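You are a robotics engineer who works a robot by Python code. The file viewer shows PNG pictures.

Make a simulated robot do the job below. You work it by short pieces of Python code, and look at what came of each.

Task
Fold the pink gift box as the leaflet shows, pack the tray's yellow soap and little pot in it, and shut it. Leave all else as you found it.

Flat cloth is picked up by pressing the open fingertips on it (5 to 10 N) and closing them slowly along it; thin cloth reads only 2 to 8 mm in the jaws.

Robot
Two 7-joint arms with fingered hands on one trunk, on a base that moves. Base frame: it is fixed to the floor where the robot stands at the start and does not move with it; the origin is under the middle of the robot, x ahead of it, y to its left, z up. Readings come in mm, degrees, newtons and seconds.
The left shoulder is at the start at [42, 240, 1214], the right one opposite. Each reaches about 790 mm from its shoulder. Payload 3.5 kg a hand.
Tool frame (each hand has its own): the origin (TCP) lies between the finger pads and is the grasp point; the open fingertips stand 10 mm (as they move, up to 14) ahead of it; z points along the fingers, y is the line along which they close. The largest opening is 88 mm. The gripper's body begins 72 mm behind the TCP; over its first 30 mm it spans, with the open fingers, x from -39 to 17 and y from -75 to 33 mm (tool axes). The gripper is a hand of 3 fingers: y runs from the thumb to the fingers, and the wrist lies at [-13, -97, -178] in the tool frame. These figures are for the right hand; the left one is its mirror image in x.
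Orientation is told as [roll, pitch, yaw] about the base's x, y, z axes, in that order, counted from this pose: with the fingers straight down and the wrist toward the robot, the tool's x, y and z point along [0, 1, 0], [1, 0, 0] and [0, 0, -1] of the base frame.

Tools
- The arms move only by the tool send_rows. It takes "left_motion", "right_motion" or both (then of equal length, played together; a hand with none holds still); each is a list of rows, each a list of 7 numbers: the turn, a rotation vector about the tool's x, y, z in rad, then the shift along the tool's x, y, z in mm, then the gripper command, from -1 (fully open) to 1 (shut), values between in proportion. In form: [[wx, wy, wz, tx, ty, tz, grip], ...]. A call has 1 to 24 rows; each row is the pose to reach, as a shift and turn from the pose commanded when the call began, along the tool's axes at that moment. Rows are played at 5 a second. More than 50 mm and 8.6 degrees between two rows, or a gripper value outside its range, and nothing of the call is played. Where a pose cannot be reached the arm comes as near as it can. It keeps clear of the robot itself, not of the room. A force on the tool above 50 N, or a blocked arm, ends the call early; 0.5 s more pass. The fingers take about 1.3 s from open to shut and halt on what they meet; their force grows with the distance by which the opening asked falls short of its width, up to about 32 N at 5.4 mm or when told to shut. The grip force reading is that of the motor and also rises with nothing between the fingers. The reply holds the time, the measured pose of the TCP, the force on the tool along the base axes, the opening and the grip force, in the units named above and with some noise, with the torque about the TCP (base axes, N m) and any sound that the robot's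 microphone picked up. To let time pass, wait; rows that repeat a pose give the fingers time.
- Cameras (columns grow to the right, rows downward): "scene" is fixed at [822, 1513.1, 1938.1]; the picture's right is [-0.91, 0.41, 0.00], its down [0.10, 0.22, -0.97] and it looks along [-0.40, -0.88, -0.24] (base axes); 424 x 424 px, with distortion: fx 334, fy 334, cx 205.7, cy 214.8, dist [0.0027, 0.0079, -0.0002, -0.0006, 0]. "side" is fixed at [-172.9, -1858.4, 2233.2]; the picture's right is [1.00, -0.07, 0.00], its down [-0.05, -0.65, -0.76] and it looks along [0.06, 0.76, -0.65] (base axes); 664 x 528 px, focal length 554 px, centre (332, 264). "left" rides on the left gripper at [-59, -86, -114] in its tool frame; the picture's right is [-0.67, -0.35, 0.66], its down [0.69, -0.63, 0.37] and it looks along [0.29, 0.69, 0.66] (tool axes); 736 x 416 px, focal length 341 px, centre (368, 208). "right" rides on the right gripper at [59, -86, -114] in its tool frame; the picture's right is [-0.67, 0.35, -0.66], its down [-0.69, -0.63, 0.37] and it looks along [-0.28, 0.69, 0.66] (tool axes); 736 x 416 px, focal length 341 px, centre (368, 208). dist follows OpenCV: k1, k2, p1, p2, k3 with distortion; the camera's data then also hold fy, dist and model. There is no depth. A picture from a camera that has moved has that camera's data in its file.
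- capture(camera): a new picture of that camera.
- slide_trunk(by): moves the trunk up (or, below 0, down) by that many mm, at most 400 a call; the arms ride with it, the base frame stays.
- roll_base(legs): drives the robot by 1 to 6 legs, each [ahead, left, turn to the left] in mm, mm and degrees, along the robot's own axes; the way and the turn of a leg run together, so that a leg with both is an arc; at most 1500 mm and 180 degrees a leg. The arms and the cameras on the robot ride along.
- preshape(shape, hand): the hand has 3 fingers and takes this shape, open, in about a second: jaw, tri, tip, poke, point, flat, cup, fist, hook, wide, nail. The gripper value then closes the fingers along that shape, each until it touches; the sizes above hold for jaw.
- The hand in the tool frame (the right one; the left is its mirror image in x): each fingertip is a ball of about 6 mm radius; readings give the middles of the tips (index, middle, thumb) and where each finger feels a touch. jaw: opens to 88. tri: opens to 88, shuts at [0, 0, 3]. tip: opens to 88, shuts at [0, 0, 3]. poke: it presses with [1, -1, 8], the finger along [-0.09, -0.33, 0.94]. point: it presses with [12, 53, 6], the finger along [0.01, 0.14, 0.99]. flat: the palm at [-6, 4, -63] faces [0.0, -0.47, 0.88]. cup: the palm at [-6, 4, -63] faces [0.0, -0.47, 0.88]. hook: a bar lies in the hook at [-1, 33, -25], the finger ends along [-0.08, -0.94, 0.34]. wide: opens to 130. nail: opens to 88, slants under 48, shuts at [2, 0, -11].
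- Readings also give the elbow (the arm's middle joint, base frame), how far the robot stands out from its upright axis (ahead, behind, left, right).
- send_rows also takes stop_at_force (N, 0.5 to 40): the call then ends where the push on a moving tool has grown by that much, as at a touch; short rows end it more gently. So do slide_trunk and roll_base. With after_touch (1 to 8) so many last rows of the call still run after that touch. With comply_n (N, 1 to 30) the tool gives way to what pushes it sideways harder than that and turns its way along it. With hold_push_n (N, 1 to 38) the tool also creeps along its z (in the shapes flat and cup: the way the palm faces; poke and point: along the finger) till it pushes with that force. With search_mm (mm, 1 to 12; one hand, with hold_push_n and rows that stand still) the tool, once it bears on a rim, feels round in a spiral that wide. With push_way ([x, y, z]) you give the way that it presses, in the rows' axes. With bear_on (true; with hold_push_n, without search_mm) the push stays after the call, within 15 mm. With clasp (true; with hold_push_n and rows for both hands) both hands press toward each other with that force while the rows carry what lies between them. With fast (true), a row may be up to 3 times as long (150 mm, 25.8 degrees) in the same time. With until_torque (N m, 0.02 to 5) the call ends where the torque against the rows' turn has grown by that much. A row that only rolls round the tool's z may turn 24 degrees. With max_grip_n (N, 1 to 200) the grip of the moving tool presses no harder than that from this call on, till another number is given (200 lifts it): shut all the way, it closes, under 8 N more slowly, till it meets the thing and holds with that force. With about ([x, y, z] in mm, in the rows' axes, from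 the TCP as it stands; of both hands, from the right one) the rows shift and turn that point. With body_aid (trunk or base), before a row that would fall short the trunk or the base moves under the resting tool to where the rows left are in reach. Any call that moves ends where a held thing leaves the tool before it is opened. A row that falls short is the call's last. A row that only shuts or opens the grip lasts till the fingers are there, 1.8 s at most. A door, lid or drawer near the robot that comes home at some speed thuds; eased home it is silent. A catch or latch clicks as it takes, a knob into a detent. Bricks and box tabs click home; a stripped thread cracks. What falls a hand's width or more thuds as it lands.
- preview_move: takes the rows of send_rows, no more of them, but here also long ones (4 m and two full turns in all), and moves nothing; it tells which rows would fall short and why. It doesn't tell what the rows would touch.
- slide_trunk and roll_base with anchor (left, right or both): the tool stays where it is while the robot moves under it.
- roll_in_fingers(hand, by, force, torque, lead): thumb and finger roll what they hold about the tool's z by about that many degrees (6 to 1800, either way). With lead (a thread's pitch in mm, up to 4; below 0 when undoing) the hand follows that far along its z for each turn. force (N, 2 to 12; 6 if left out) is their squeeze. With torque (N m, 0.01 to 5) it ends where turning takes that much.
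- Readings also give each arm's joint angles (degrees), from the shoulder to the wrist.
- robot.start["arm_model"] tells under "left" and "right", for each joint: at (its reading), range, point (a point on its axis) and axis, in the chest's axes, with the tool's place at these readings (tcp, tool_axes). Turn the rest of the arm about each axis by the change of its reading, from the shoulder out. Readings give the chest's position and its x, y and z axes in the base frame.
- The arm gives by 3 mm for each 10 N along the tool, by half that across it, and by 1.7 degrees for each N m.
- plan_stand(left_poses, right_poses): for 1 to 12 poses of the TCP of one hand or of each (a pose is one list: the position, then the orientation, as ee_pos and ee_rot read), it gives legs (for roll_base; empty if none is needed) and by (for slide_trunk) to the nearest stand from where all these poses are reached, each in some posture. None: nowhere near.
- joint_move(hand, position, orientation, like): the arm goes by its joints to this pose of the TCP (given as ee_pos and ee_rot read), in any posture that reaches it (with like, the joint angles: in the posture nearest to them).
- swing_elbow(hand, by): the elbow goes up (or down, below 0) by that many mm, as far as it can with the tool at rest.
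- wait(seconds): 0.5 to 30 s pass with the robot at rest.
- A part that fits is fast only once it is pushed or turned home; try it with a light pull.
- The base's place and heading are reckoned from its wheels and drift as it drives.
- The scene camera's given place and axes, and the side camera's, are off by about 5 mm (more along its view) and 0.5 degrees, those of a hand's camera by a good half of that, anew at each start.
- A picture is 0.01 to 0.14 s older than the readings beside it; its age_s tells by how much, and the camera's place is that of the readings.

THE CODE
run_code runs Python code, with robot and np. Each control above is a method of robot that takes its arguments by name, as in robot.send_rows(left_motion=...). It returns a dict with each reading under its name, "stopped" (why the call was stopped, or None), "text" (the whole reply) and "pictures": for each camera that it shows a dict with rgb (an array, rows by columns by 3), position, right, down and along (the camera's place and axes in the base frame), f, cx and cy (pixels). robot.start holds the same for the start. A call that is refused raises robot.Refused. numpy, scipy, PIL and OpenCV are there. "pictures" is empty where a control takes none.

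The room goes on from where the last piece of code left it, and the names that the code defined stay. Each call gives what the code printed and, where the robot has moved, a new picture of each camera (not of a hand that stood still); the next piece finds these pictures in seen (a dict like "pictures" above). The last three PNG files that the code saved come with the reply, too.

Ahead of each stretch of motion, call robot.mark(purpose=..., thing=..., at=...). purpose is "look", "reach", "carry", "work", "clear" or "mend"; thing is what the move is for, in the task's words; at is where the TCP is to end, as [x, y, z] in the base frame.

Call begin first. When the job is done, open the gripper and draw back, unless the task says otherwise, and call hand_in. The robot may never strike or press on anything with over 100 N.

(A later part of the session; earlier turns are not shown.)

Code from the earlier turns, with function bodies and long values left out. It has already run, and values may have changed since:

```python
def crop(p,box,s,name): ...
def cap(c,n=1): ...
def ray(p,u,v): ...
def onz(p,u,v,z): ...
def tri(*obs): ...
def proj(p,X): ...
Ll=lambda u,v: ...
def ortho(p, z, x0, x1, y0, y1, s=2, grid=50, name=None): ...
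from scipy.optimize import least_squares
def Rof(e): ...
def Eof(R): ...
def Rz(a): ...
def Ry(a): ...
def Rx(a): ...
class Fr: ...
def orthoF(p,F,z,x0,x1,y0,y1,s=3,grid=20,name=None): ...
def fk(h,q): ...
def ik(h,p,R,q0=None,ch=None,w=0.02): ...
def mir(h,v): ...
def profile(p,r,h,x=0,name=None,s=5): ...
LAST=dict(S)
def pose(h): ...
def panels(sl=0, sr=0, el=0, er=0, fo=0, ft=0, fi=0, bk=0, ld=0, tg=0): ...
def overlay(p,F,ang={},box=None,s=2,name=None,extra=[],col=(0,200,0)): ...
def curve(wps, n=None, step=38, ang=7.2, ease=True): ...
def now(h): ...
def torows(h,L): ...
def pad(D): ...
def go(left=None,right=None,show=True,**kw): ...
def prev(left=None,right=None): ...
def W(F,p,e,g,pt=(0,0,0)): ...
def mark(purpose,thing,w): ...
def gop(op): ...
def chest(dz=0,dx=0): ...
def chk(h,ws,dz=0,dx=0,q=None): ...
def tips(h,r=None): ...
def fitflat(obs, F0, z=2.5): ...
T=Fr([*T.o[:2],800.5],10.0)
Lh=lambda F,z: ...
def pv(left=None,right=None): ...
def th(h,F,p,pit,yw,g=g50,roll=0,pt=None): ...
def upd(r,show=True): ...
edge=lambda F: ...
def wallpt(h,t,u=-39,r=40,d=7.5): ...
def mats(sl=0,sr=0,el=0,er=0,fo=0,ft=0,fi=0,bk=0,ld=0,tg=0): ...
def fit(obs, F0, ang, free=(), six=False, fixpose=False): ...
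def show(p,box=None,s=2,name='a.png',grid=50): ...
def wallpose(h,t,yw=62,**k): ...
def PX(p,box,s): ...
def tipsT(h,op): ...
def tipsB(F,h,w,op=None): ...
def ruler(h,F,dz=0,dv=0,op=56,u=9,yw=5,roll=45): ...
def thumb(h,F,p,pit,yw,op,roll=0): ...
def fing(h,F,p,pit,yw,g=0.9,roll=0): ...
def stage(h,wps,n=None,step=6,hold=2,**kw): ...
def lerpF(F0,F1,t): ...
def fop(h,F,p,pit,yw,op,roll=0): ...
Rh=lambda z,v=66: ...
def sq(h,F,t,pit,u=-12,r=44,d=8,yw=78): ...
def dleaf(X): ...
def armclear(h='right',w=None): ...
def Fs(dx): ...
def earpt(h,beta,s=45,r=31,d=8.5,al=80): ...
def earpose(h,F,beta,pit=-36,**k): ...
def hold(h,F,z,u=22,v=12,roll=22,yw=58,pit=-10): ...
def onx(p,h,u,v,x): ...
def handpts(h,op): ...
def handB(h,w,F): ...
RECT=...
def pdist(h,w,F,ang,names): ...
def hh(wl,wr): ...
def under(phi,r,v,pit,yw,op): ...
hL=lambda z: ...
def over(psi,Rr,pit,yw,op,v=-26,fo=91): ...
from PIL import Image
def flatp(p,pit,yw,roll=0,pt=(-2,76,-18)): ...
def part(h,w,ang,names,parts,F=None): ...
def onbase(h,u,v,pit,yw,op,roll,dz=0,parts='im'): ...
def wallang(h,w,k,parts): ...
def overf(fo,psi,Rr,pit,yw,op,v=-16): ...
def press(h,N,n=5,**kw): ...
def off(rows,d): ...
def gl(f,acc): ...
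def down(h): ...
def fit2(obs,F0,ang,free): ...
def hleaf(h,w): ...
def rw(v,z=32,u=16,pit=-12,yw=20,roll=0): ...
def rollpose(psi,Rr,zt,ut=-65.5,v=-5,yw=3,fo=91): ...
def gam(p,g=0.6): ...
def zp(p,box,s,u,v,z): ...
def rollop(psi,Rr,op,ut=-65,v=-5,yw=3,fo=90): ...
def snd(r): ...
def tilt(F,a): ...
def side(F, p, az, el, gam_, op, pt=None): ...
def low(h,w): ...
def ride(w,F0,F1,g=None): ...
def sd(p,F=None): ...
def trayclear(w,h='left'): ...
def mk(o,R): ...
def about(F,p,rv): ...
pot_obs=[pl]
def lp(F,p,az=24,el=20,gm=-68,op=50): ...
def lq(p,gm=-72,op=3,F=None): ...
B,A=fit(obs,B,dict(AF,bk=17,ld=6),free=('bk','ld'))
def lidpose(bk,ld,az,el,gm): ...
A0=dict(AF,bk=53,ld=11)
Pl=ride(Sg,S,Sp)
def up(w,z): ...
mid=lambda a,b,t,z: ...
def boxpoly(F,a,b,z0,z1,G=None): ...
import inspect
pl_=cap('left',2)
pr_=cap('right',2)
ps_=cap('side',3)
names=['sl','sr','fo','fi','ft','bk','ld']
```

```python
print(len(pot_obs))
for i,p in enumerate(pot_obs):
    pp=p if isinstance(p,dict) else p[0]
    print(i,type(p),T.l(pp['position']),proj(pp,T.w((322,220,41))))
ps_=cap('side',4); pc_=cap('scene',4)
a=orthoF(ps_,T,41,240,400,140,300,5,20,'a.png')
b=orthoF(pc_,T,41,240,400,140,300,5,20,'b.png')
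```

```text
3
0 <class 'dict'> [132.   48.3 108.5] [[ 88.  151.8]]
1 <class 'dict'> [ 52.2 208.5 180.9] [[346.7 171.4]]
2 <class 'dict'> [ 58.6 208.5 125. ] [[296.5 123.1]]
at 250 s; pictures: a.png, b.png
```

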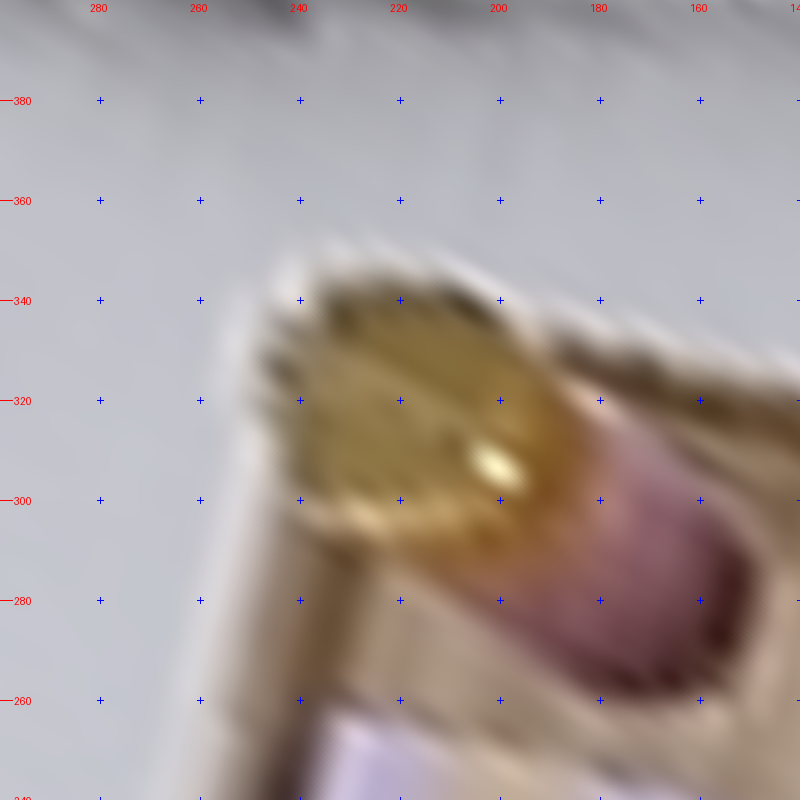

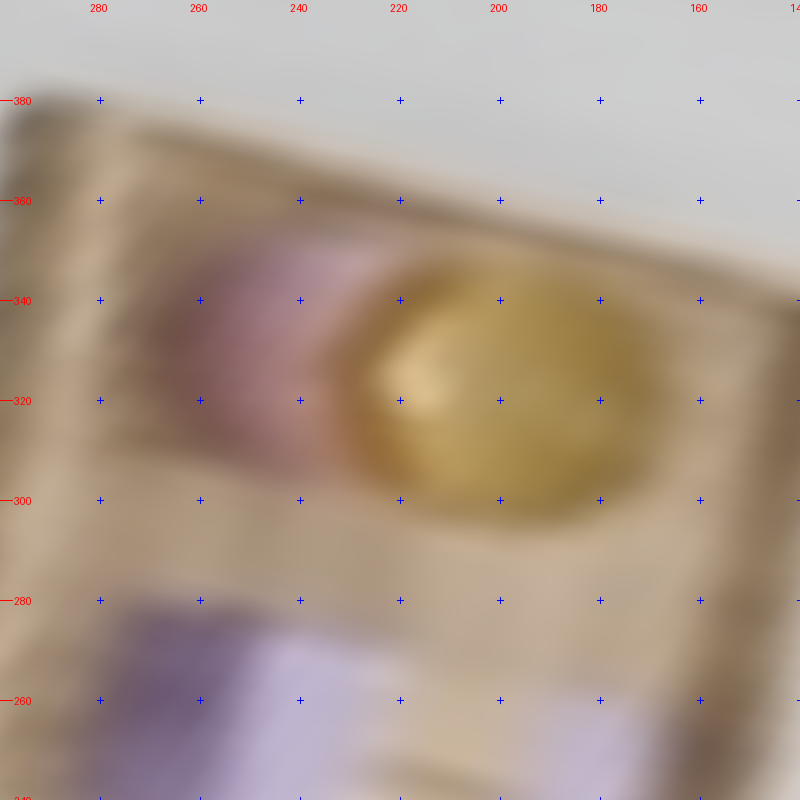

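```python
ims=[]
for i,p in enumerate(pot_obs):
    c=proj(p,T.w((318,205,25)))[0].round().astype(int); box=(c[0]-60,c[1]-60,c[0]+60,c[1]+60); print(box)
    ims.append(crop(gam(p,0.8),box,5,'t.png'))
im=Image.new('RGB',(1800,600))
for i,x in enumerate(ims): im.paste(x,(600*i,0))
im.save('a.png'); import os; os.remove('t.png')
```

```text
(np.int64(53), np.int64(122), np.int64(173), np.int64(242))
(np.int64(311), np.int64(108), np.int64(431), np.int64(228))
(np.int64(265), np.int64(60), np.int64(385), np.int64(180))
at 250 s; pictures: a.png
```

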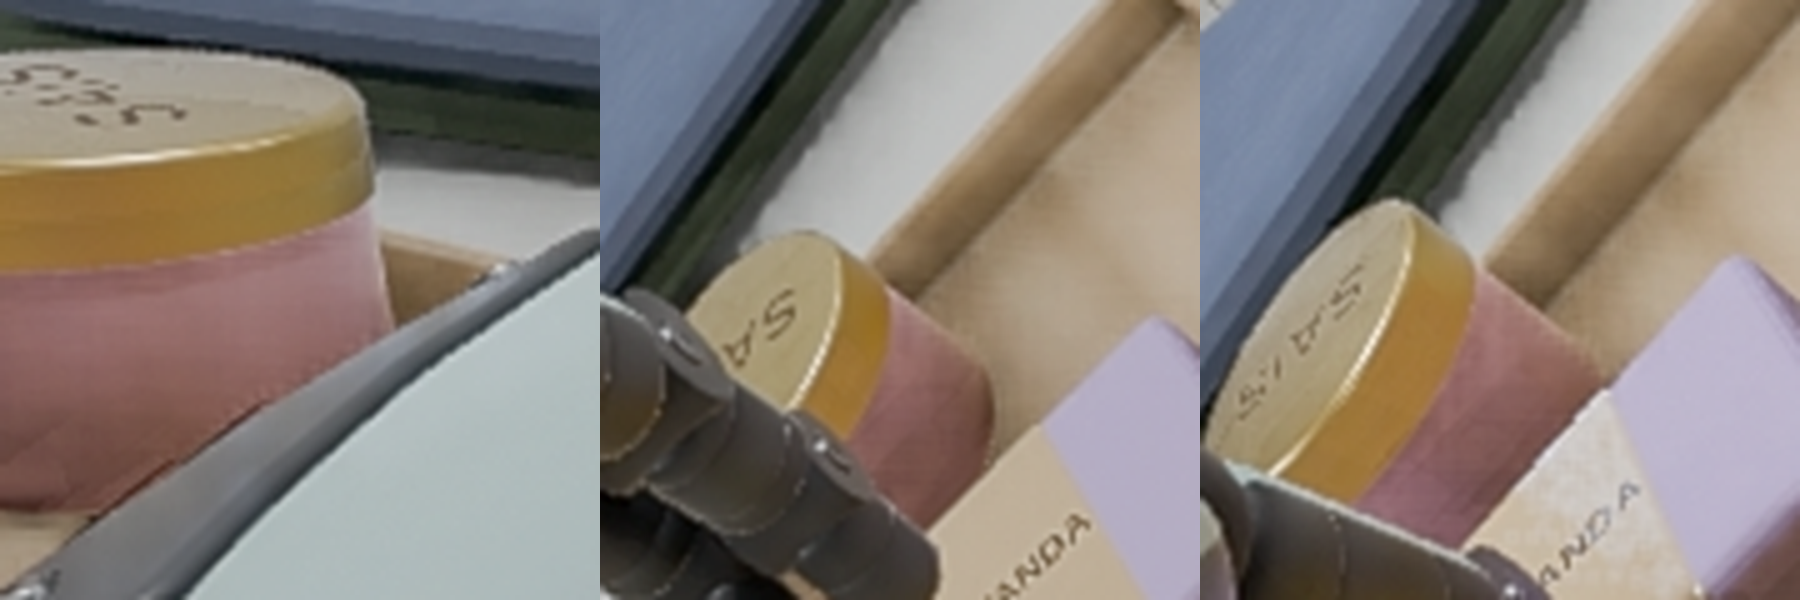

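```python
org=[(53,122),(311,108),(265,60)]
top=[[(20,166),(100,162),(200,152),(280,137),(340,115),(340,75),(280,58),(200,51),(100,49),(20,51)],[(838,260),(839,300),(828,345),(805,390),(810,232),(780,236),(740,262),(700,305)],[(1412,225),(1405,270),(1380,330),(1340,390),(1295,445),(1390,200),(1350,222),(1300,270),(1250,345),(1215,420)]]
lowr=[[(20,272),(100,270),(200,258),(300,232),(370,200)],[(890,295),(886,345),(870,395),(850,430)],[(1477,275),(1465,330),(1435,390),(1400,440),(1360,490)]]
tt=np.linspace(0,2*np.pi,1440)
def res(x):
    e=[]
    for i,p in enumerate(pot_obs):
        for pts,z,r_ in((top[i],x[2],x[3]-0.7),(lowr[i],x[4],x[3])):
            C=proj(p,T.w(np.c_[x[0]+r_*np.cos(tt),x[1]+r_*np.sin(tt),np.full_like(tt,z)]))
            for a,b in pts:
                q=np.array([org[i][0]+(a-600*i)/5-.5,org[i][1]+b/5-.5]); e.append(np.linalg.norm(C-q,axis=1).min())
    return e
r=least_squares(res,[318,210,42,26,30],diff_step=1e-3); print(r.x,np.abs(r.fun).mean())
POT=r.x.copy()
print(robot.plan_stand.__doc__ if hasattr(robot.plan_stand,'__doc__') else '')
for pit in(-10,-15,-20,-25,-30):
  for yw in (0,15):
    w=W(T,(POT[0],POT[1],27),(0,pit,yw),gop(70))
    print(pit,yw,end=' '); 
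    for dz,dx in((0,0),(-60,0),(-120,0),(0,50)):
        print('%.1f'%ik('left',w[0],w[1],np.array(LAST['left_joint angles']),chest(dz,dx))[1],end=' ')
    print()
print(LAST['text'])
```

```text
[319.1 228.8  46.3  27.1  35. ] 0.6984949273275975
None
-10 0 0.0 0.0 0.0 0.0 
-10 15 0.0 0.0 0.0 0.0 
-15 0 0.0 0.0 0.0 0.0 
-15 15 0.0 0.0 0.0 0.0 
-20 0 0.0 0.0 0.0 0.0 
-20 15 0.0 0.0 0.0 0.0 
-25 0 0.0 0.0 0.0 0.0 
-25 15 0.0 0.0 0.0 0.0 
-30 0 0.0 0.0 0.0 0.0 
-30 15 0.0 0.0 0.0 0.0 
clock: 249.7
left_ee_pos: [669.8, -210.1, 819.8]
left_ee_rot: [-0.2, -6.5, 7.5]
left_wrist_force: [-0.1, 0.8, 0.5]
left_torque: [-0.01, 0.02, 0.0]
left_opening: 42.4
left_grip_force: 13.7
left_shape: jaw
left_fingertips: [[-4.7, 28.6, 3.7], [11.0, 28.0, 3.5], [0.8, -29.8, 2.9]]
left_touch: [[-5.1, 23.9, 3.8], [9.8, 23.8, 2.5], [-0.4, -26.3, 3.1]]
left_joint angles: [51.8, 14.2, -72.6, 89.8, 34.6, -96.7, 113.2]
left_elbow: [443.0, 51.9, 1019.3]
right_ee_pos: [576.0, -346.4, 910.9]
right_ee_rot: [0.5, -6.4, 19.6]
right_wrist_force: [0.5, -0.2, 0.0]
right_torque: [0.02, 0.01, 0.01]
right_opening: 78.5
right_grip_force: 0.1
right_shape: jaw
right_fingertips: [[4.8, 45.2, 3.5], [-9.3, 45.9, 2.7], [-0.3, -45.7, 2.4]]
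right_joint angles: [5.3, 36.8, -30.4, 143.9, 153.7, 104.1, -172.3]
right_elbow: [348.3, -631.1, 961.6]
left joints allow a turn about the tool's z of: [80.0, -40.0]
trunk travel left (down, up): [-290.0, 165.0]
robot x, y, heading: [212.5, -241.2, 10.0]
stands out: [508.0, 263.0, 317.0, 483.0]
chest position: [207.5, -243.0, 1214.4]
chest axes: [[0.982, 0.1732, -0.0753], [-0.1737, 0.9848, 0.0009], [0.0743, 0.0122, 0.9972]]
stopped in row 4 (left hand): the force on the tool changed by as much as was asked; the commanded pose now lies on the row's line, as far along as the tool got
at 250 s; pictures: none, as the robot has not moved
```

```python
def pvf(left=None,right=None):
    D,n=pad({h:list(v) for h,v in(('left',left),('right',right)) if v})
    idx=np.unique(np.linspace(0,n-1,min(n,24)).round().astype(int))
    r=robot.preview_move(**{h+'_motion':torows(h,[v[i] for i in idx]) for h,v in D.items()})
    return ' | '.join(l[:420] for l in r['text'].split('\n') if 'fingertips' not in l)
w0=now('left')
for pit,yw,ro in((-8,0,0),(-12,0,0),(-16,0,0),(-20,0,0),(-12,15,0),(-12,-15,0)):
    w=W(T,(POT[0],POT[1],27),(ro,pit,yw),gop(70))
    print(pit,yw,pvf(left=[up(w0,80),up(w,70),w]))
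    q,e,pts=ik('left',w[0],w[1],np.array(LAST['left_joint angles'])); print(q,T.l(pts[0]),np.linalg.norm(pts[0]-pts[5]))
```

```text
-8 0 every row is in reach
[ 76.5  11.2 -89.2  16.   60.9 -30.8  70.5] [-471.8  420.6  412.9] 597.1298208611287
-12 0 every row is in reach
[ 75.8  10.8 -89.3  16.   52.6 -29.1  77. ] [-471.8  420.6  412.9] 596.6680078754684
-16 0 every row is in reach
[ 75.1  10.4 -89.7  16.   43.8 -28.   84.6] [-471.8  420.6  412.9] 596.2102371250785
-20 0 every row is in reach
[ 74.4  10.  -90.   16.   34.4 -27.4  93. ] [-471.8  420.6  412.9] 595.7593713302841
-12 15 every row is in reach
[ 76.6   8.9 -89.5  16.   50.9 -41.1  94.8] [-471.8  420.6  412.9] 594.5206452240872
-12 -15 every row is in reach
[ 75.2  12.8 -89.   16.   67.1 -18.5  47.8] [-471.8  420.6  412.9] 599.0508587872948
at 250 s; pictures: scene, side
```

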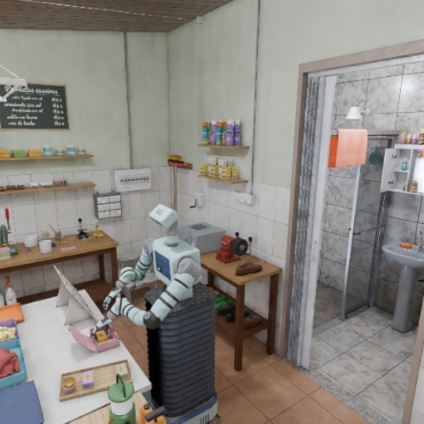

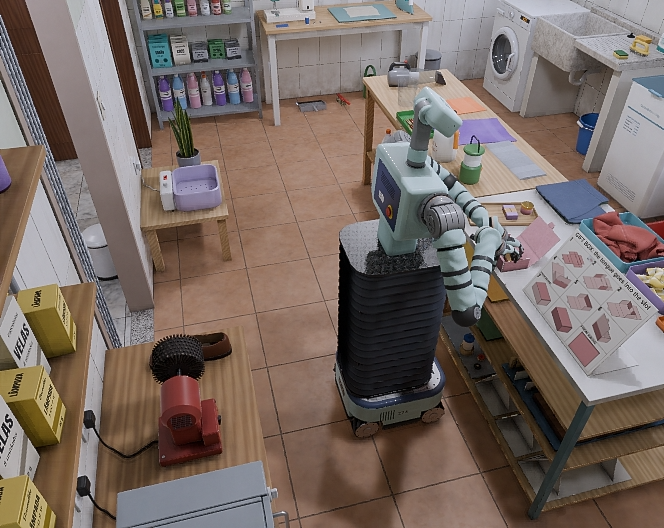

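```python
w0=now('left'); g58=gop(58)
o0=(w0[0],w0[1],g58)
Gp=W(T,(POT[0],POT[1],30),(0,-10,12),gop(68))
wps=[o0,up(o0,55),W(B,(6,-10,100),(0,-7,2),gop(64)),W(B,(30,110,118),(0,-8,6),gop(68)),W(T,(250,200,112),(0,-10,12),gop(68)),(Gp[0]+T.R@[-8,0,60],Gp[1],Gp[2])]
rows=curve(wps)
nm=['sl','sr','fo','fi','ft','bk','ld','tg']
for w in rows: print(B.l(w[0]),pdist('left',w,B,A0,nm)[:3],hh(w,now('right'))[0],trayclear(w))
print(pvf(left=rows))
```

```text
[  7.1 -31.1  42.5] (9.4, 'fi', 't1.0') 27.5 [(99, 'p2.4'), (99, 'p2.4')]
[  7.1 -31.   76.1] (19.2, 'fi', 't0.0') 23.4 [(99, 'p2.4'), (99, 'p2.4')]
[  6.5  -6.7 101.2] (36.1, 'ft', 't0.0') 47.8 [(99, 'p2.4'), (99, 'p2.4')]
[ 11.7  25.3 109.6] (45.5, 'ft', 't0.0') 78.8 [(99, 'p2.6'), (99, 'p2.6')]
[ 19.   62.5 115.2] (50.3, 'sl', 't0.0') 114.5 [(99, 'p2.8'), (99, 'p2.8')]
[ 27.2  98.9 117.8] (47.6, 'ld', 'i0.0') 149.1 [(99, 'p3.2'), (99, 'p3.2')]
[ 37.7 130.1 117.9] (57.5, 'ld', 'i0.0') 178.5 [(99, 'p3.6'), (99, 'p3.6')]
[ 57.3 159.2 117.4] (75.3, 'ld', 'i0.0') 207.6 [(94, 'm0.0'), (92, 'm0.0')]
[ 83.6 186.2 116.4] (96.4, 'ld', 'i2.2') 236.8 [(84, 't0.0'), (80, 'm0.0')]
[113.2 210.8 115. ] (117.9, 'ld', 'i2.8') 265.4 [(78, 't0.0'), (69, 't0.0')]
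[143.1 232.8 113. ] (107.5, 'ld', 'c1.0') 293.3 [(76, 't0.0'), (64, 't0.0')]
[171.2 251.8 108.8] (100.7, 'ld', 'c1.0') 320.0 [(71, 't0.0'), (59, 't0.0')]
[201.7 267.2  96.4] (97.5, 'ld', 'c1.0') 345.6 [(59, 't0.0'), (47, 't0.0')]
[215.8 273.2  90. ] (98.5, 'ld', 'c1.0') 357.1 [(52, 't0.0'), (40, 't0.0')]
every row is in reach
at 250 s; pictures: scene, side
```

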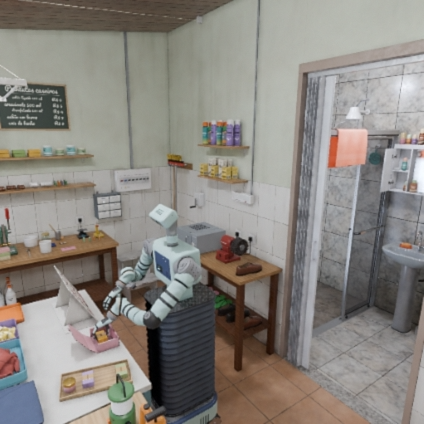

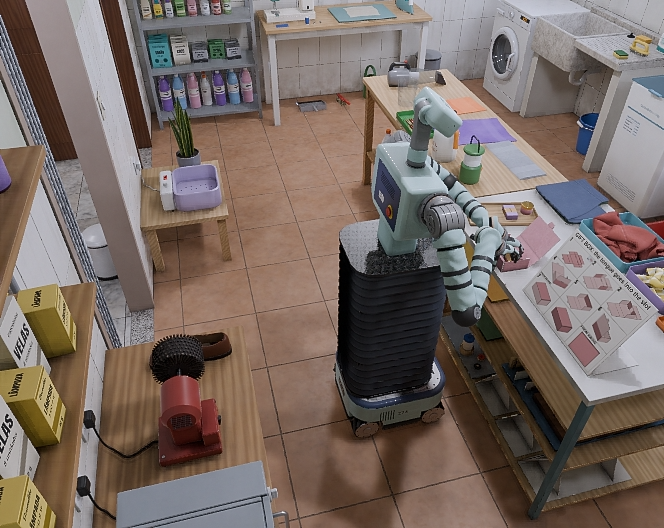

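```python
mark('clear','yellow soap',up(o0,55))
r=go(left=[o0,o0])
if r['left_opening']>50:
    mark('reach','little pot',Gp)
    r=go(left=rows)
    pl_=cap('left',2); pr_=cap('right',2)
    tt=np.linspace(0,2*np.pi,40); circ=lambda x,y,r_,z,F=T: B.l(F.w(np.c_[x+r_*np.cos(tt),y+r_*np.sin(tt),np.full_like(tt,z)]))
    overlay(gam(pl_,0.8),B,A0,s=1.8,name='a.png',extra=[circ(POT[0],POT[1],27,46),circ(POT[0],POT[1],27,35),circ(POT[0],POT[1],25,3.5)]); overlay(gam(pr_,0.8),B,A0,s=1.6,name='b.png')
    print(r['left_joint angles'],T.l(r['left_ee_pos']))
```

```text
left tcpB [  7.1 -31.1  19.5] F [ 0.  -0.5 -0.2] op 58.4 touch None
right tcpB [-104.2 -153.8  110.5] F [-0.   0.4 -0.3] op 78.5 touch None
clock: 251.1
left tcpB [215.  273.7  90.2] F [ 0.1 -0.6 -0.2] op 68.4 touch None
right tcpB [-103.7 -152.1  111.7] F [-1.  -0.4  0.4] op 78.5 touch None
clock: 254.9
[57.8, 38.5, -53.2, 65.2, 42.3, -62.7, 77.1] [310.3 229.3  90.2]
at 255 s; pictures: scene, left, side, a.png, b.png
```

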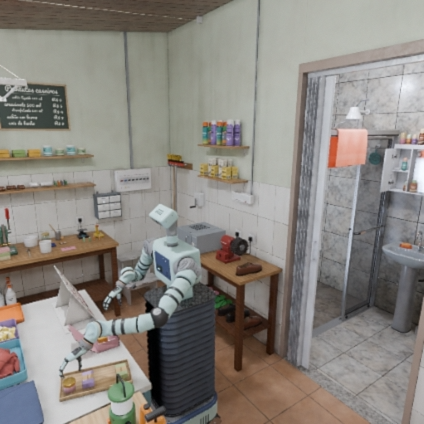

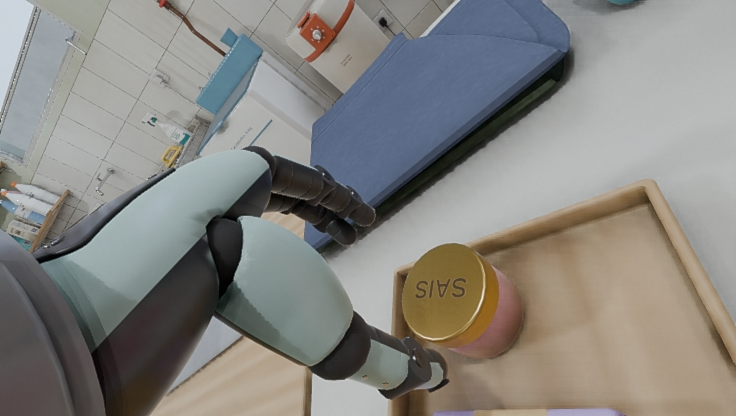

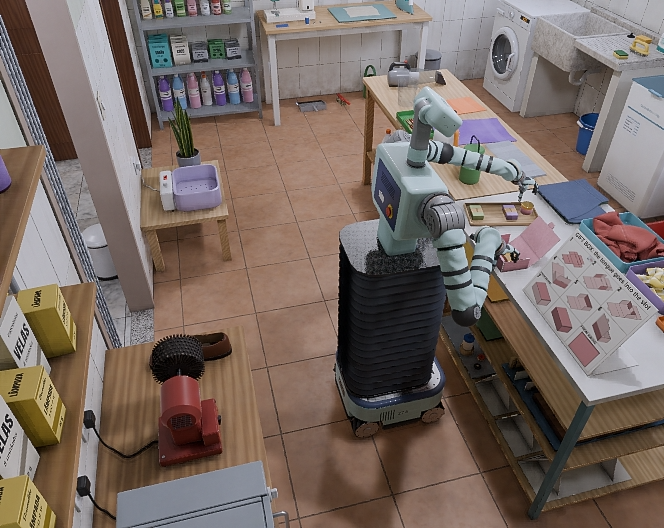

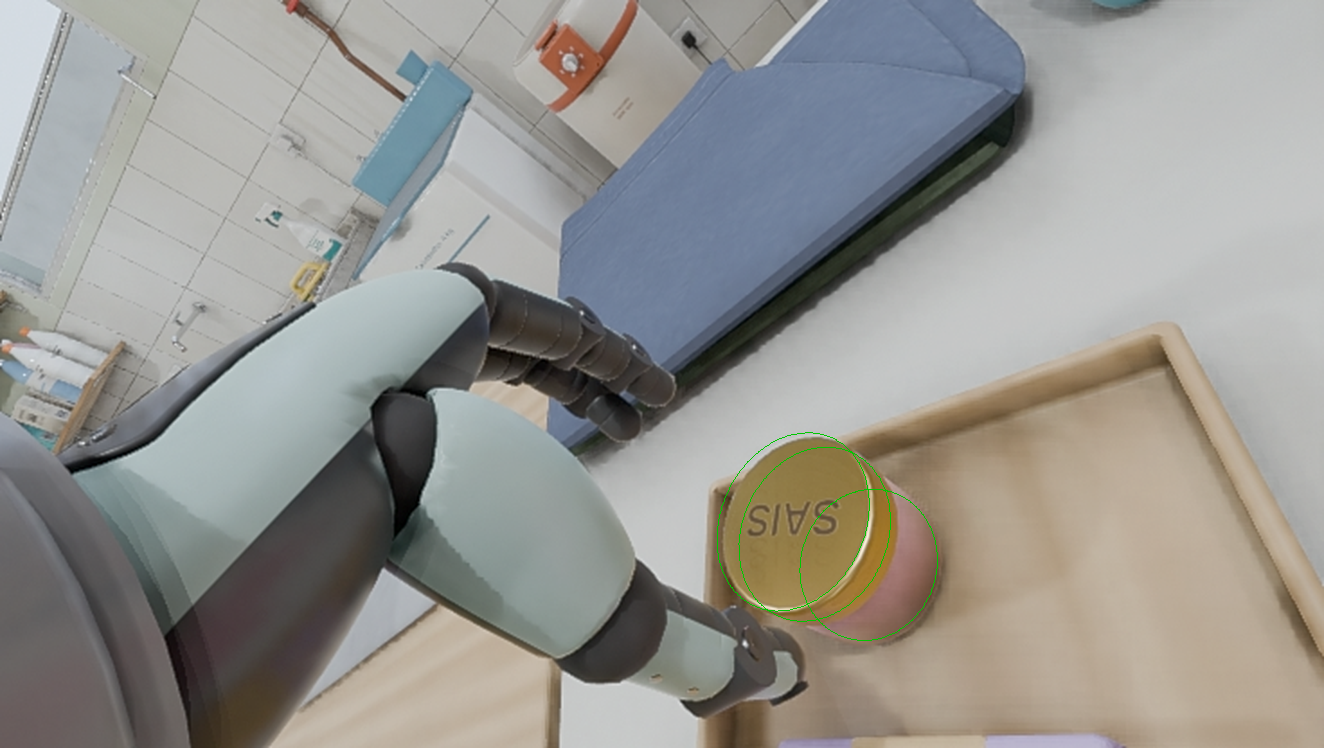

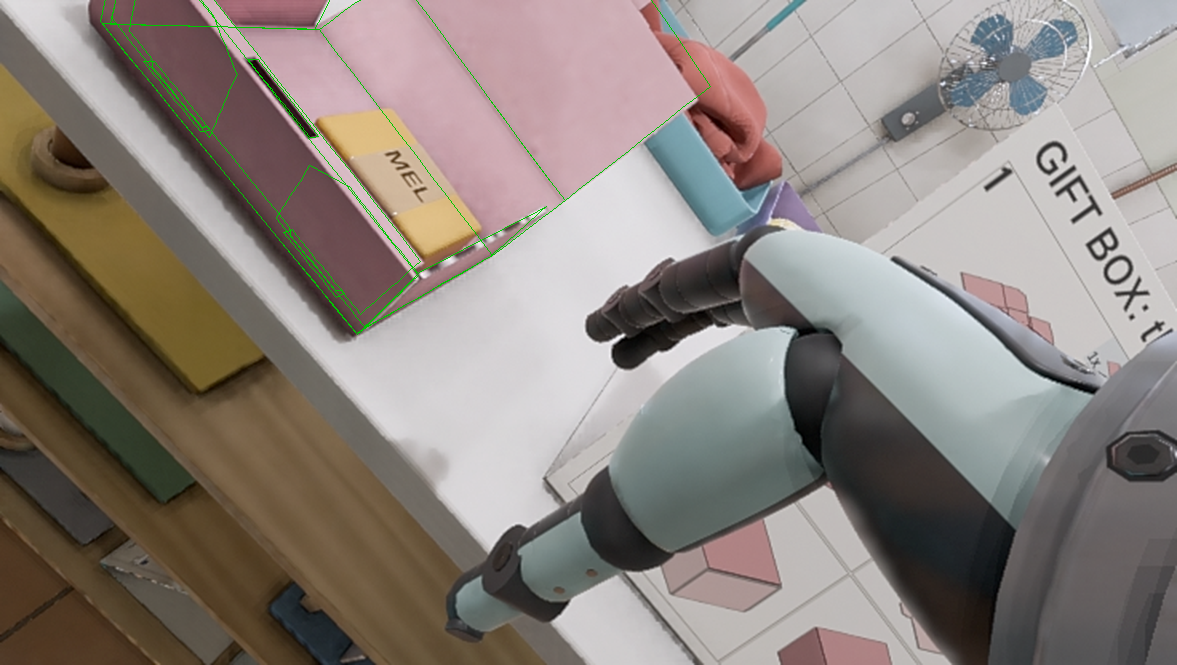

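```python
for u,v,z in((790,742,27),(1110,738,27),(850,440,20),(1165,328,20),(715,487,20),(705,740,20)): print(T.l(onz(pl_,u/1.8,v/1.8,T.o[2]+z)))
Gp=W(T,(POT[0]-1,POT[1]-0.5,30),(0,-10,12),gop(68),pt=(1.5,0,3))
print(tipsB(T,'left',Gp),T.l(Gp[0]))
for op in(54,64):
  for u,v in((14,43),(12,43),(17,43)):
    Pp=W(B,(u,v,30-3.5+2.2),(0,-10,0),gop(op),pt=(1.5,0,3)); print(op,u,v,[pdist('left',Pp,B,A0,[k])[::2] for k in('fi','sl','bk')])
print([B.l(onz(pr_,u/1.6,v/1.6,B.o[2]+25)) for u,v in((318,116),(393,110),(481,230),(420,260))])
```

```text
[269.2 256.3  27. ]
[251.  182.1  27. ]
[351.2 211.6  20. ]
[330.2 123.8  20. ]
[365.9 271.2  20. ]
[280.  292.4  20. ]
[[357.4 230.3  37.1]
 [355.8 244.1  36.3]
 [279.7 218.1  23.8]] [317.9 226.7  33. ]
54 14 43 [(15.0, 't1.8'), (21.8, 'm1.6'), (19.5, 'm0.0')]
54 12 43 [(13.0, 't1.8'), (21.8, 'm1.6'), (21.1, 'm0.0')]
54 17 43 [(18.0, 't1.8'), (21.9, 'm1.6'), (17.1, 'm0.0')]
64 14 43 [(13.1, 't1.6'), (22.0, 'm1.4'), (16.1, 'm0.0')]
64 12 43 [(11.1, 't1.6'), (21.9, 'm1.4'), (17.7, 'm0.0')]
64 17 43 [(16.1, 't1.6'), (22.4, 'm1.4'), (13.7, 'm0.0')]
[array([-13.9,  11.1,  25. ]), array([34.3,  8.8, 25. ]), array([ 31.5, -70.1,  25. ]), array([-19.9, -70.2,  25. ])]
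at 255 s; pictures: none, as the robot has not moved
```

```python
Gp=W(T,(POT[0]-1,POT[1]-0.5,28),(0,-10,12),gop(68),pt=(1.5,0,3))
mark('reach','little pot',Gp)
r=go(left=curve([now('left'),(Gp[0]+T.R@[-2,0,28],Gp[1],Gp[2]),Gp],step=22))
gp=gop(42)
r=go(left=[(Gp[0],Gp[1],gp)]*2,max_grip_n=12)
pl_=cap('left',2); crop(gam(pl_,0.8),(200,80,650,416),2.5,'a.png')
print(r['left_grip_force'],tips('left',r)@np.eye(3),T.l(tips('left',r)))
```

```text
left tcpB [222.7 272.3  30.5] F [-0.8 -0.2  0. ] op 68.4 touch None
right tcpB [-103.8 -152.2  111.8] F [-1.1  0.2  0.2] op 78.5 touch None
clock: 256.3
left tcpB [223.6 271.5  31.2] F [-0.1 -0.3 -0.1] op 48.3 touch [[-4.9, 27.4, 0.3], [8.5, 26.7, 1.1], [-0.1, -24.3, 3.1]]
right tcpB [-103.8 -152.2  111.8] F [ 0.5 -0.3  0.9] op 78.5 touch None
clock: 257.1
12.0 [[873.8 125.  832.7]
 [868.9 139.1 834.2]
 [816.9 107.5 823.6]] [[349.3 227.8  32.2]
 [346.9 242.6  33.7]
 [290.2 220.5  23.1]]
at 257 s; pictures: scene, left, side, a.png
```

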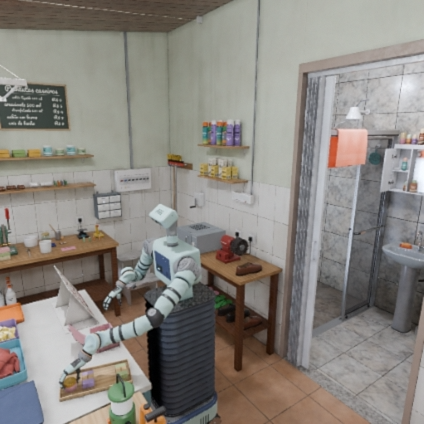

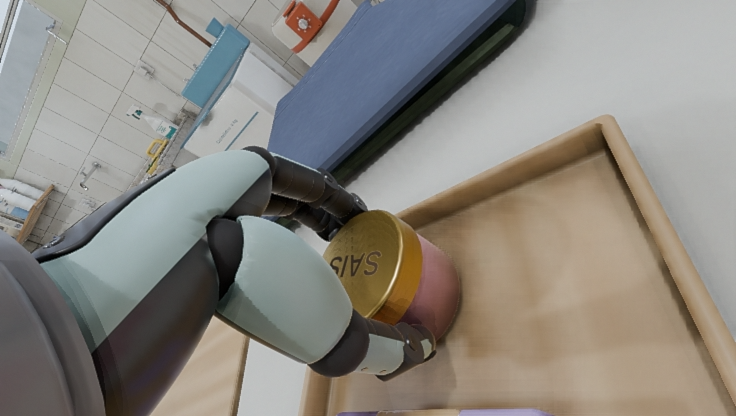

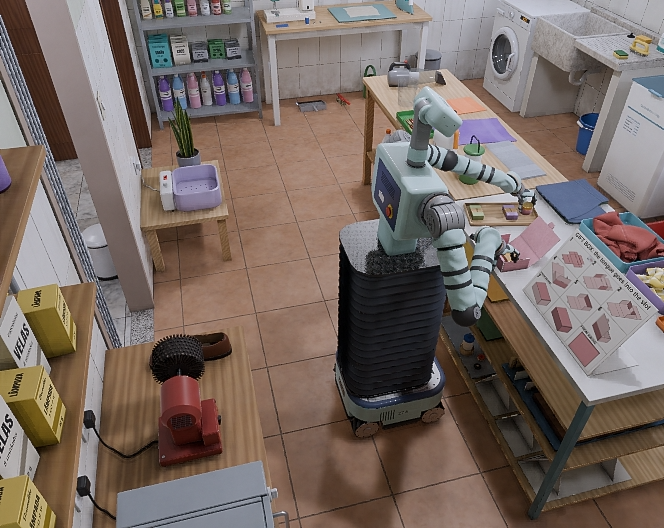

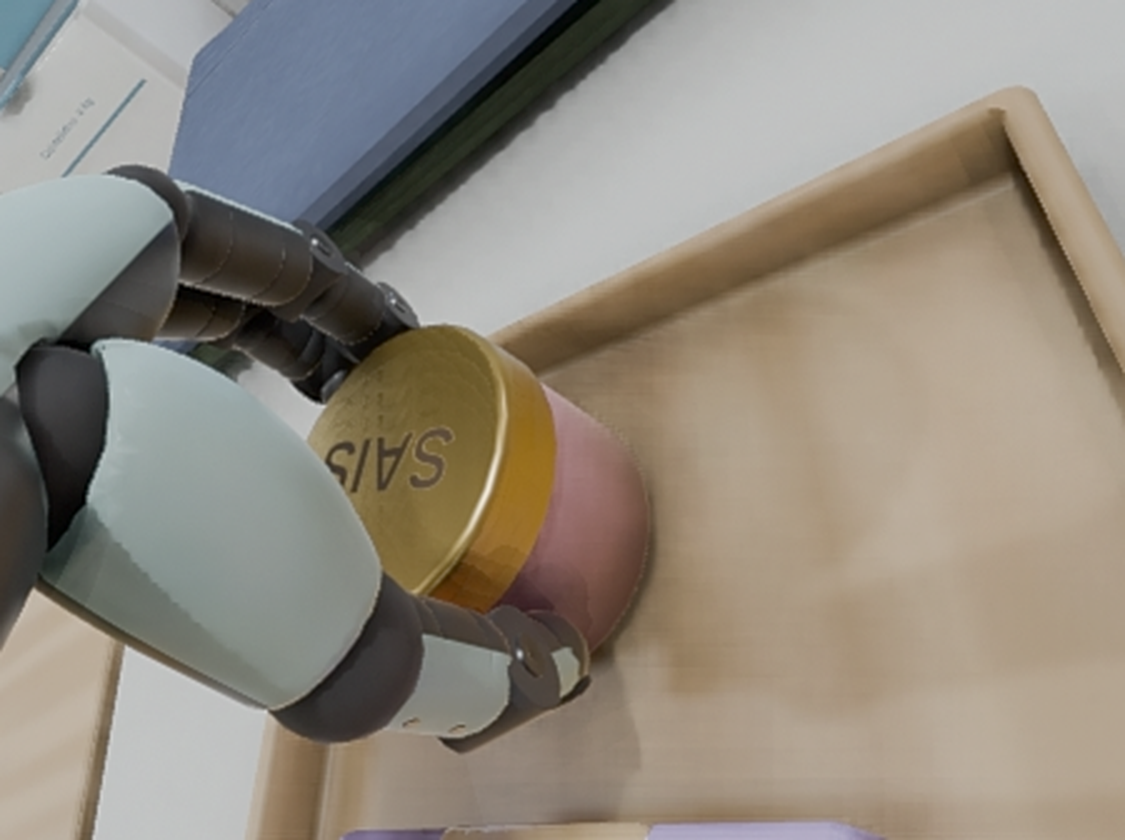

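```python
w0=now('left'); ptp=(1.5,0,3)
Pp=W(B,(10,44,28-3.5+2.4),(0,-10,0),gp,pt=ptp)
wps=[w0,(w0[0]+T.R@[-3,0,40],w0[1],gp),W(T,(255,200,100),(0,-10,10),gp),W(B,(35,125,112),(0,-10,4),gp),up(Pp,62)]
rows=curve(wps,step=33)
for w in rows[4:]: print(B.l(w[0]),pdist('left',w,B,A0,nm)[:3],hh(w,now('right'))[0])
mark('carry','little pot',Pp)
r=go(left=rows)
pl_=cap('left',2); pr_=cap('right',2)
c=B.l(np.array(r['left_ee_pos'])+Rof(r['left_ee_rot'])@ptp); print(c)
ex=[circ(c[0],c[1],27,c[2]+18,B),circ(c[0],c[1],25,c[2]-24.5,B),circ(10,44,27,2.2,B)]
overlay(gam(pl_,0.8),B,A0,s=1.8,name='a.png',extra=ex); overlay(gam(pr_,0.8),B,A0,s=1.6,name='b.png',extra=ex)
```

```text
[136.4 226.  103.7] (108.6, 'ld', 'c1.0') 283.4
[109.9 207.3 106.8] (111.5, 'ld', 'i2.6') 259.7
[ 84.2 186.5 109.2] (94.7, 'ld', 'i2.0') 236.0
[ 61.1 164.  110.9] (78.5, 'ld', 'i0.0') 212.0
[ 42.8 139.9 111.9] (65.5, 'ld', 'i0.0') 187.8
[ 30.5 114.3 111.4] (51.1, 'sl', 't0.0') 163.4
[ 20.   86.4 105.7] (36.9, 'sl', 't0.0') 136.7
[11.9 56.5 96.4] (35.9, 'sl', 't0.0') 108.2
[ 9.5 42.5 91.9] (37.1, 'fi', 't0.0') 95.1
left tcpB [ 8.  41.8 93.4] F [-0.4 -0.3 -1.9] op 44.7 touch [[-4.4, 26.5, 1.6], [8.7, 25.7, 1.9], [0.5, -26.6, 2.9]]
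right tcpB [-103.8 -152.6  111.7] F [-0.4  0.1  0.1] op 78.5 touch None
clock: 260.7
[ 8.6 43.3 90.4]
at 261 s; pictures: scene, left, side, a.png, b.png
```

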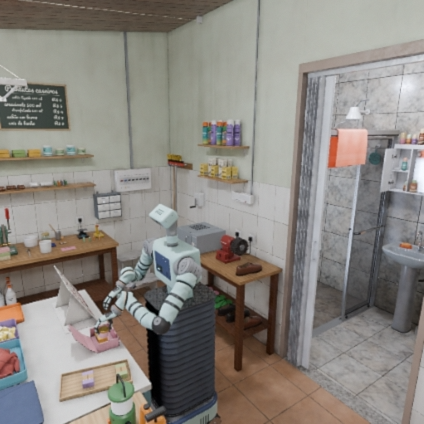

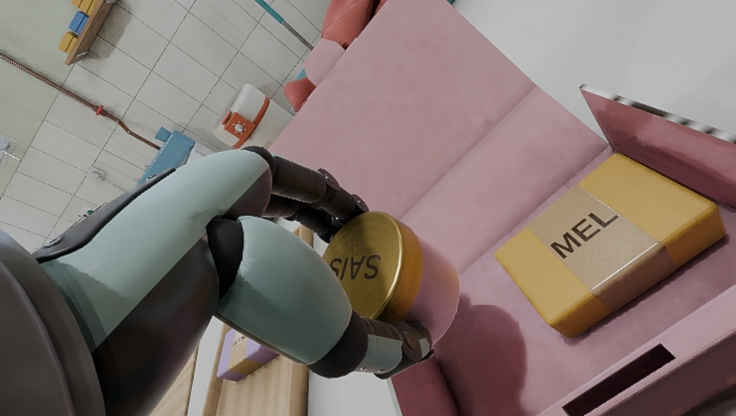

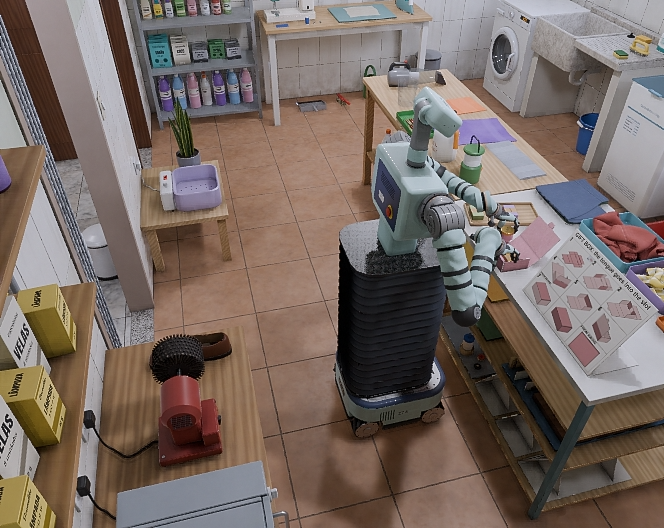

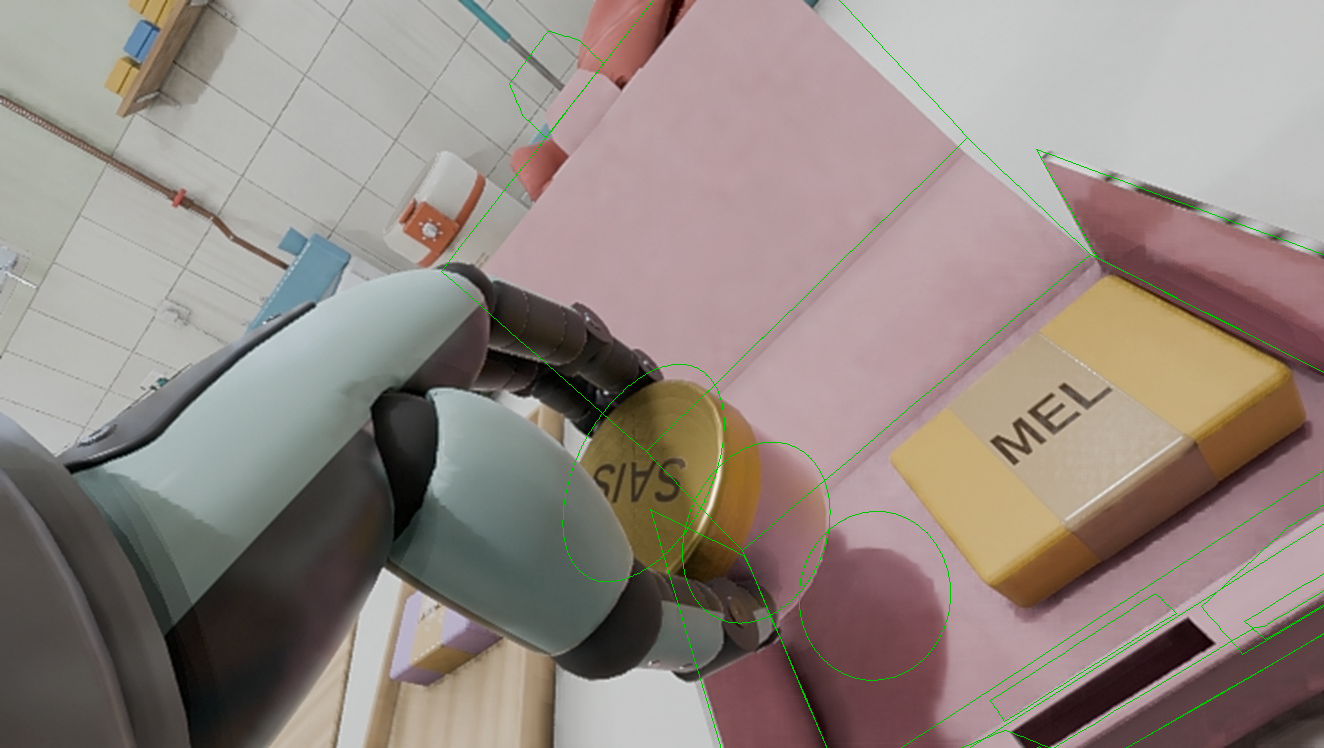

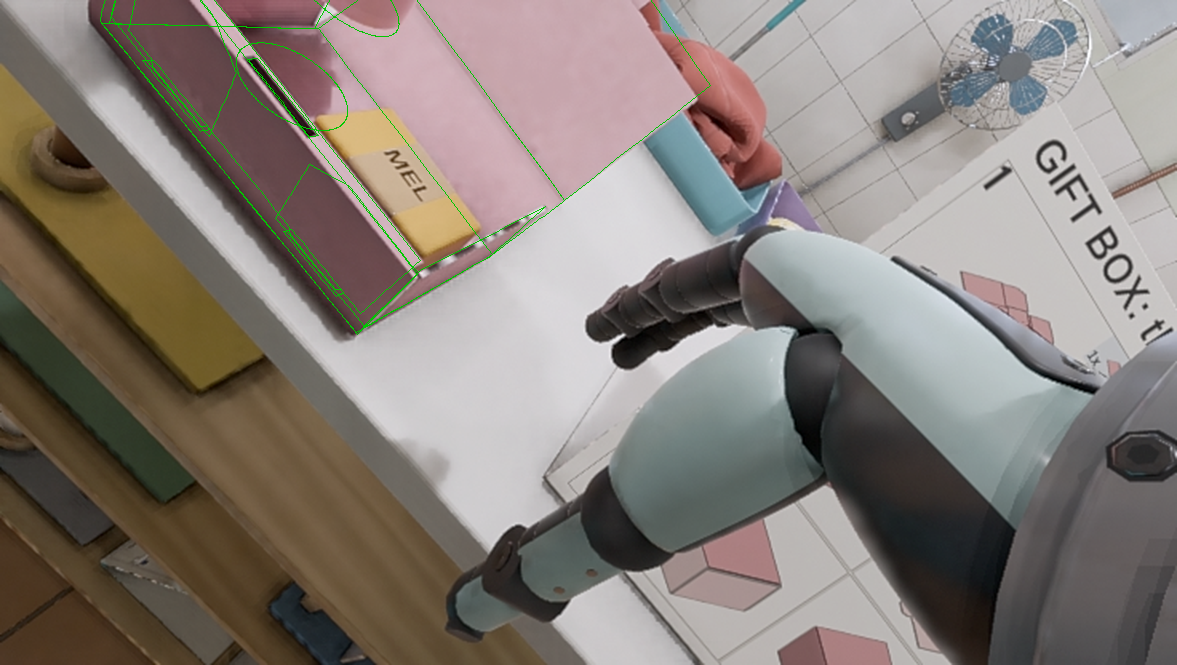

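```python
r=go(left=curve([now('left'),up(Pp,7)],step=25),show=False)
r=go(left=[up(Pp,4),up(Pp,1),up(Pp,-1.5),up(Pp,-4)],stop_at_force=2.5)
print(B.l(Pp[0]))
pl_=cap('left',2); pr_=cap('right',2)
overlay(gam(pl_,0.8),B,A0,s=1.8,name='a.png'); overlay(gam(pr_,0.8),B,A0,s=1.6,name='b.png')
```

```text
left tcpB [ 8.7 42.5 28.9] F [-0.3 -1.   0.1] op 44.4 touch [[-5.0, 26.3, 1.7], [8.0, 25.7, 2.4], [-0.6, -26.1, 3.9]]
right tcpB [-103.8 -152.5  111.7] F [ 0.8 -0.3  0.2] op 78.5 touch None
clock: 263.4 ; stopped in row 4 (left hand): the force on the tool changed by as much as was asked; the commanded pose now lies on the row's line, as far along as the tool got
[ 9.5 42.5 29.9]
at 263 s; pictures: scene, left, side, a.png, b.png
```

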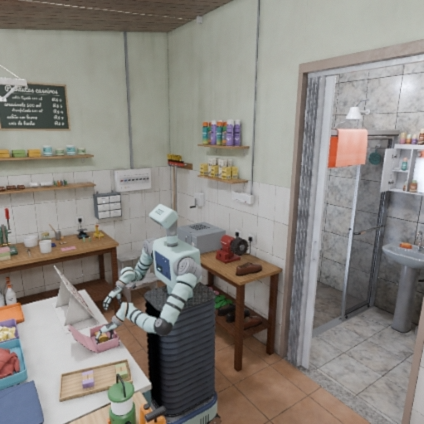

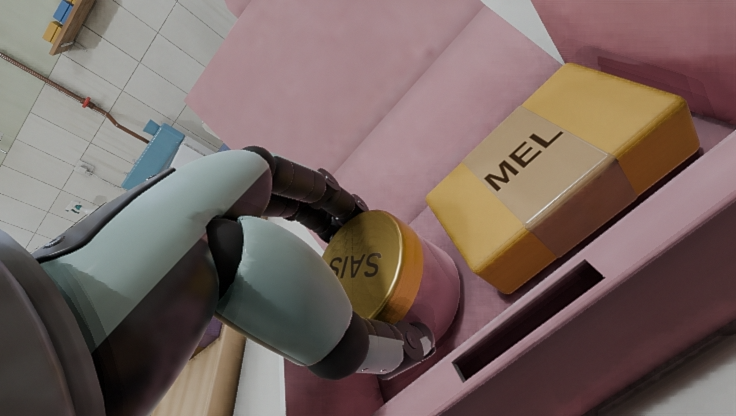

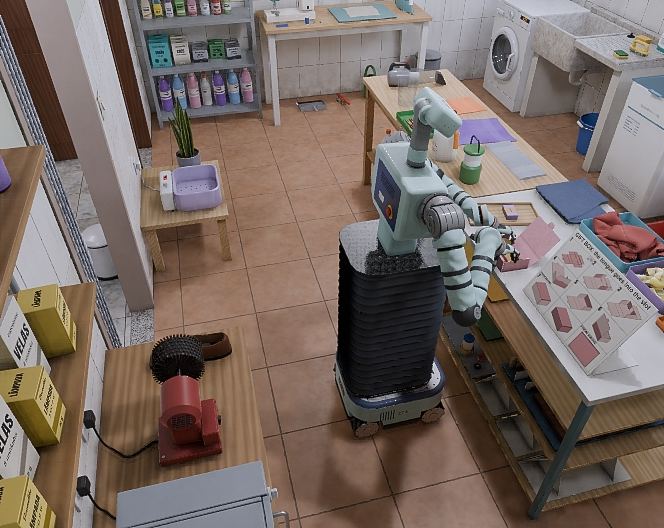

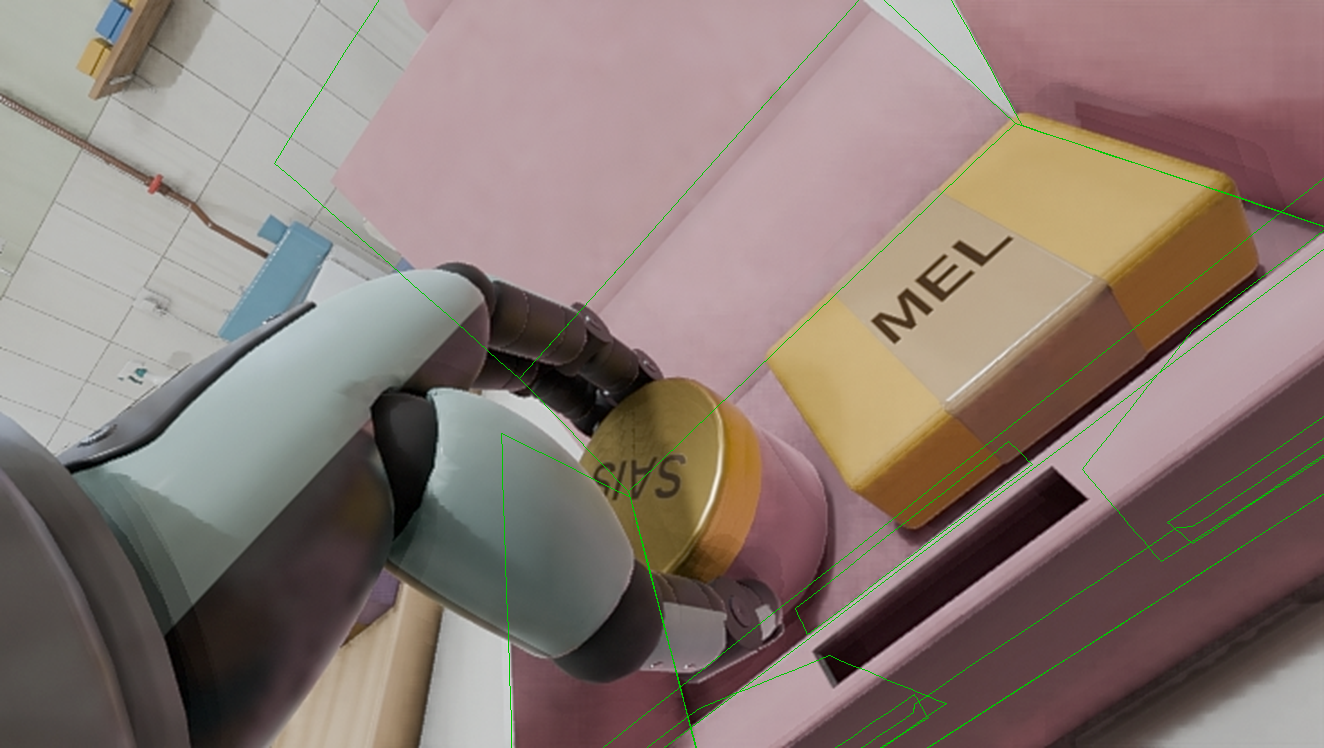

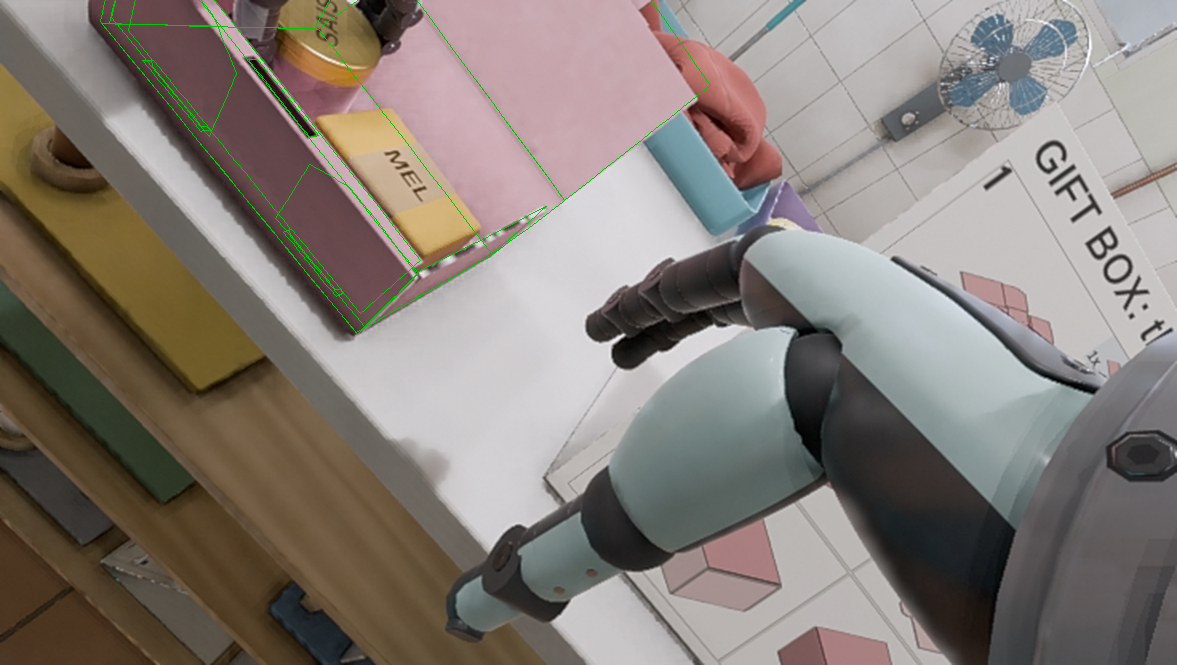

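```python
SL1=cap('left',4); SR1=cap('right',4)
crop(gam(SL1,0.7),(420,230,660,416),6,'a.png'); crop(gam(SR1,0.7),(130,10,230,110),10,'b.png')
print(B.l(SL1['position']),B.l(SR1['position']))
```

```text
[-96.4 -15.7 127.6] [-211.4 -116.4  215.9]
at 263 s; pictures: a.png, b.png
```

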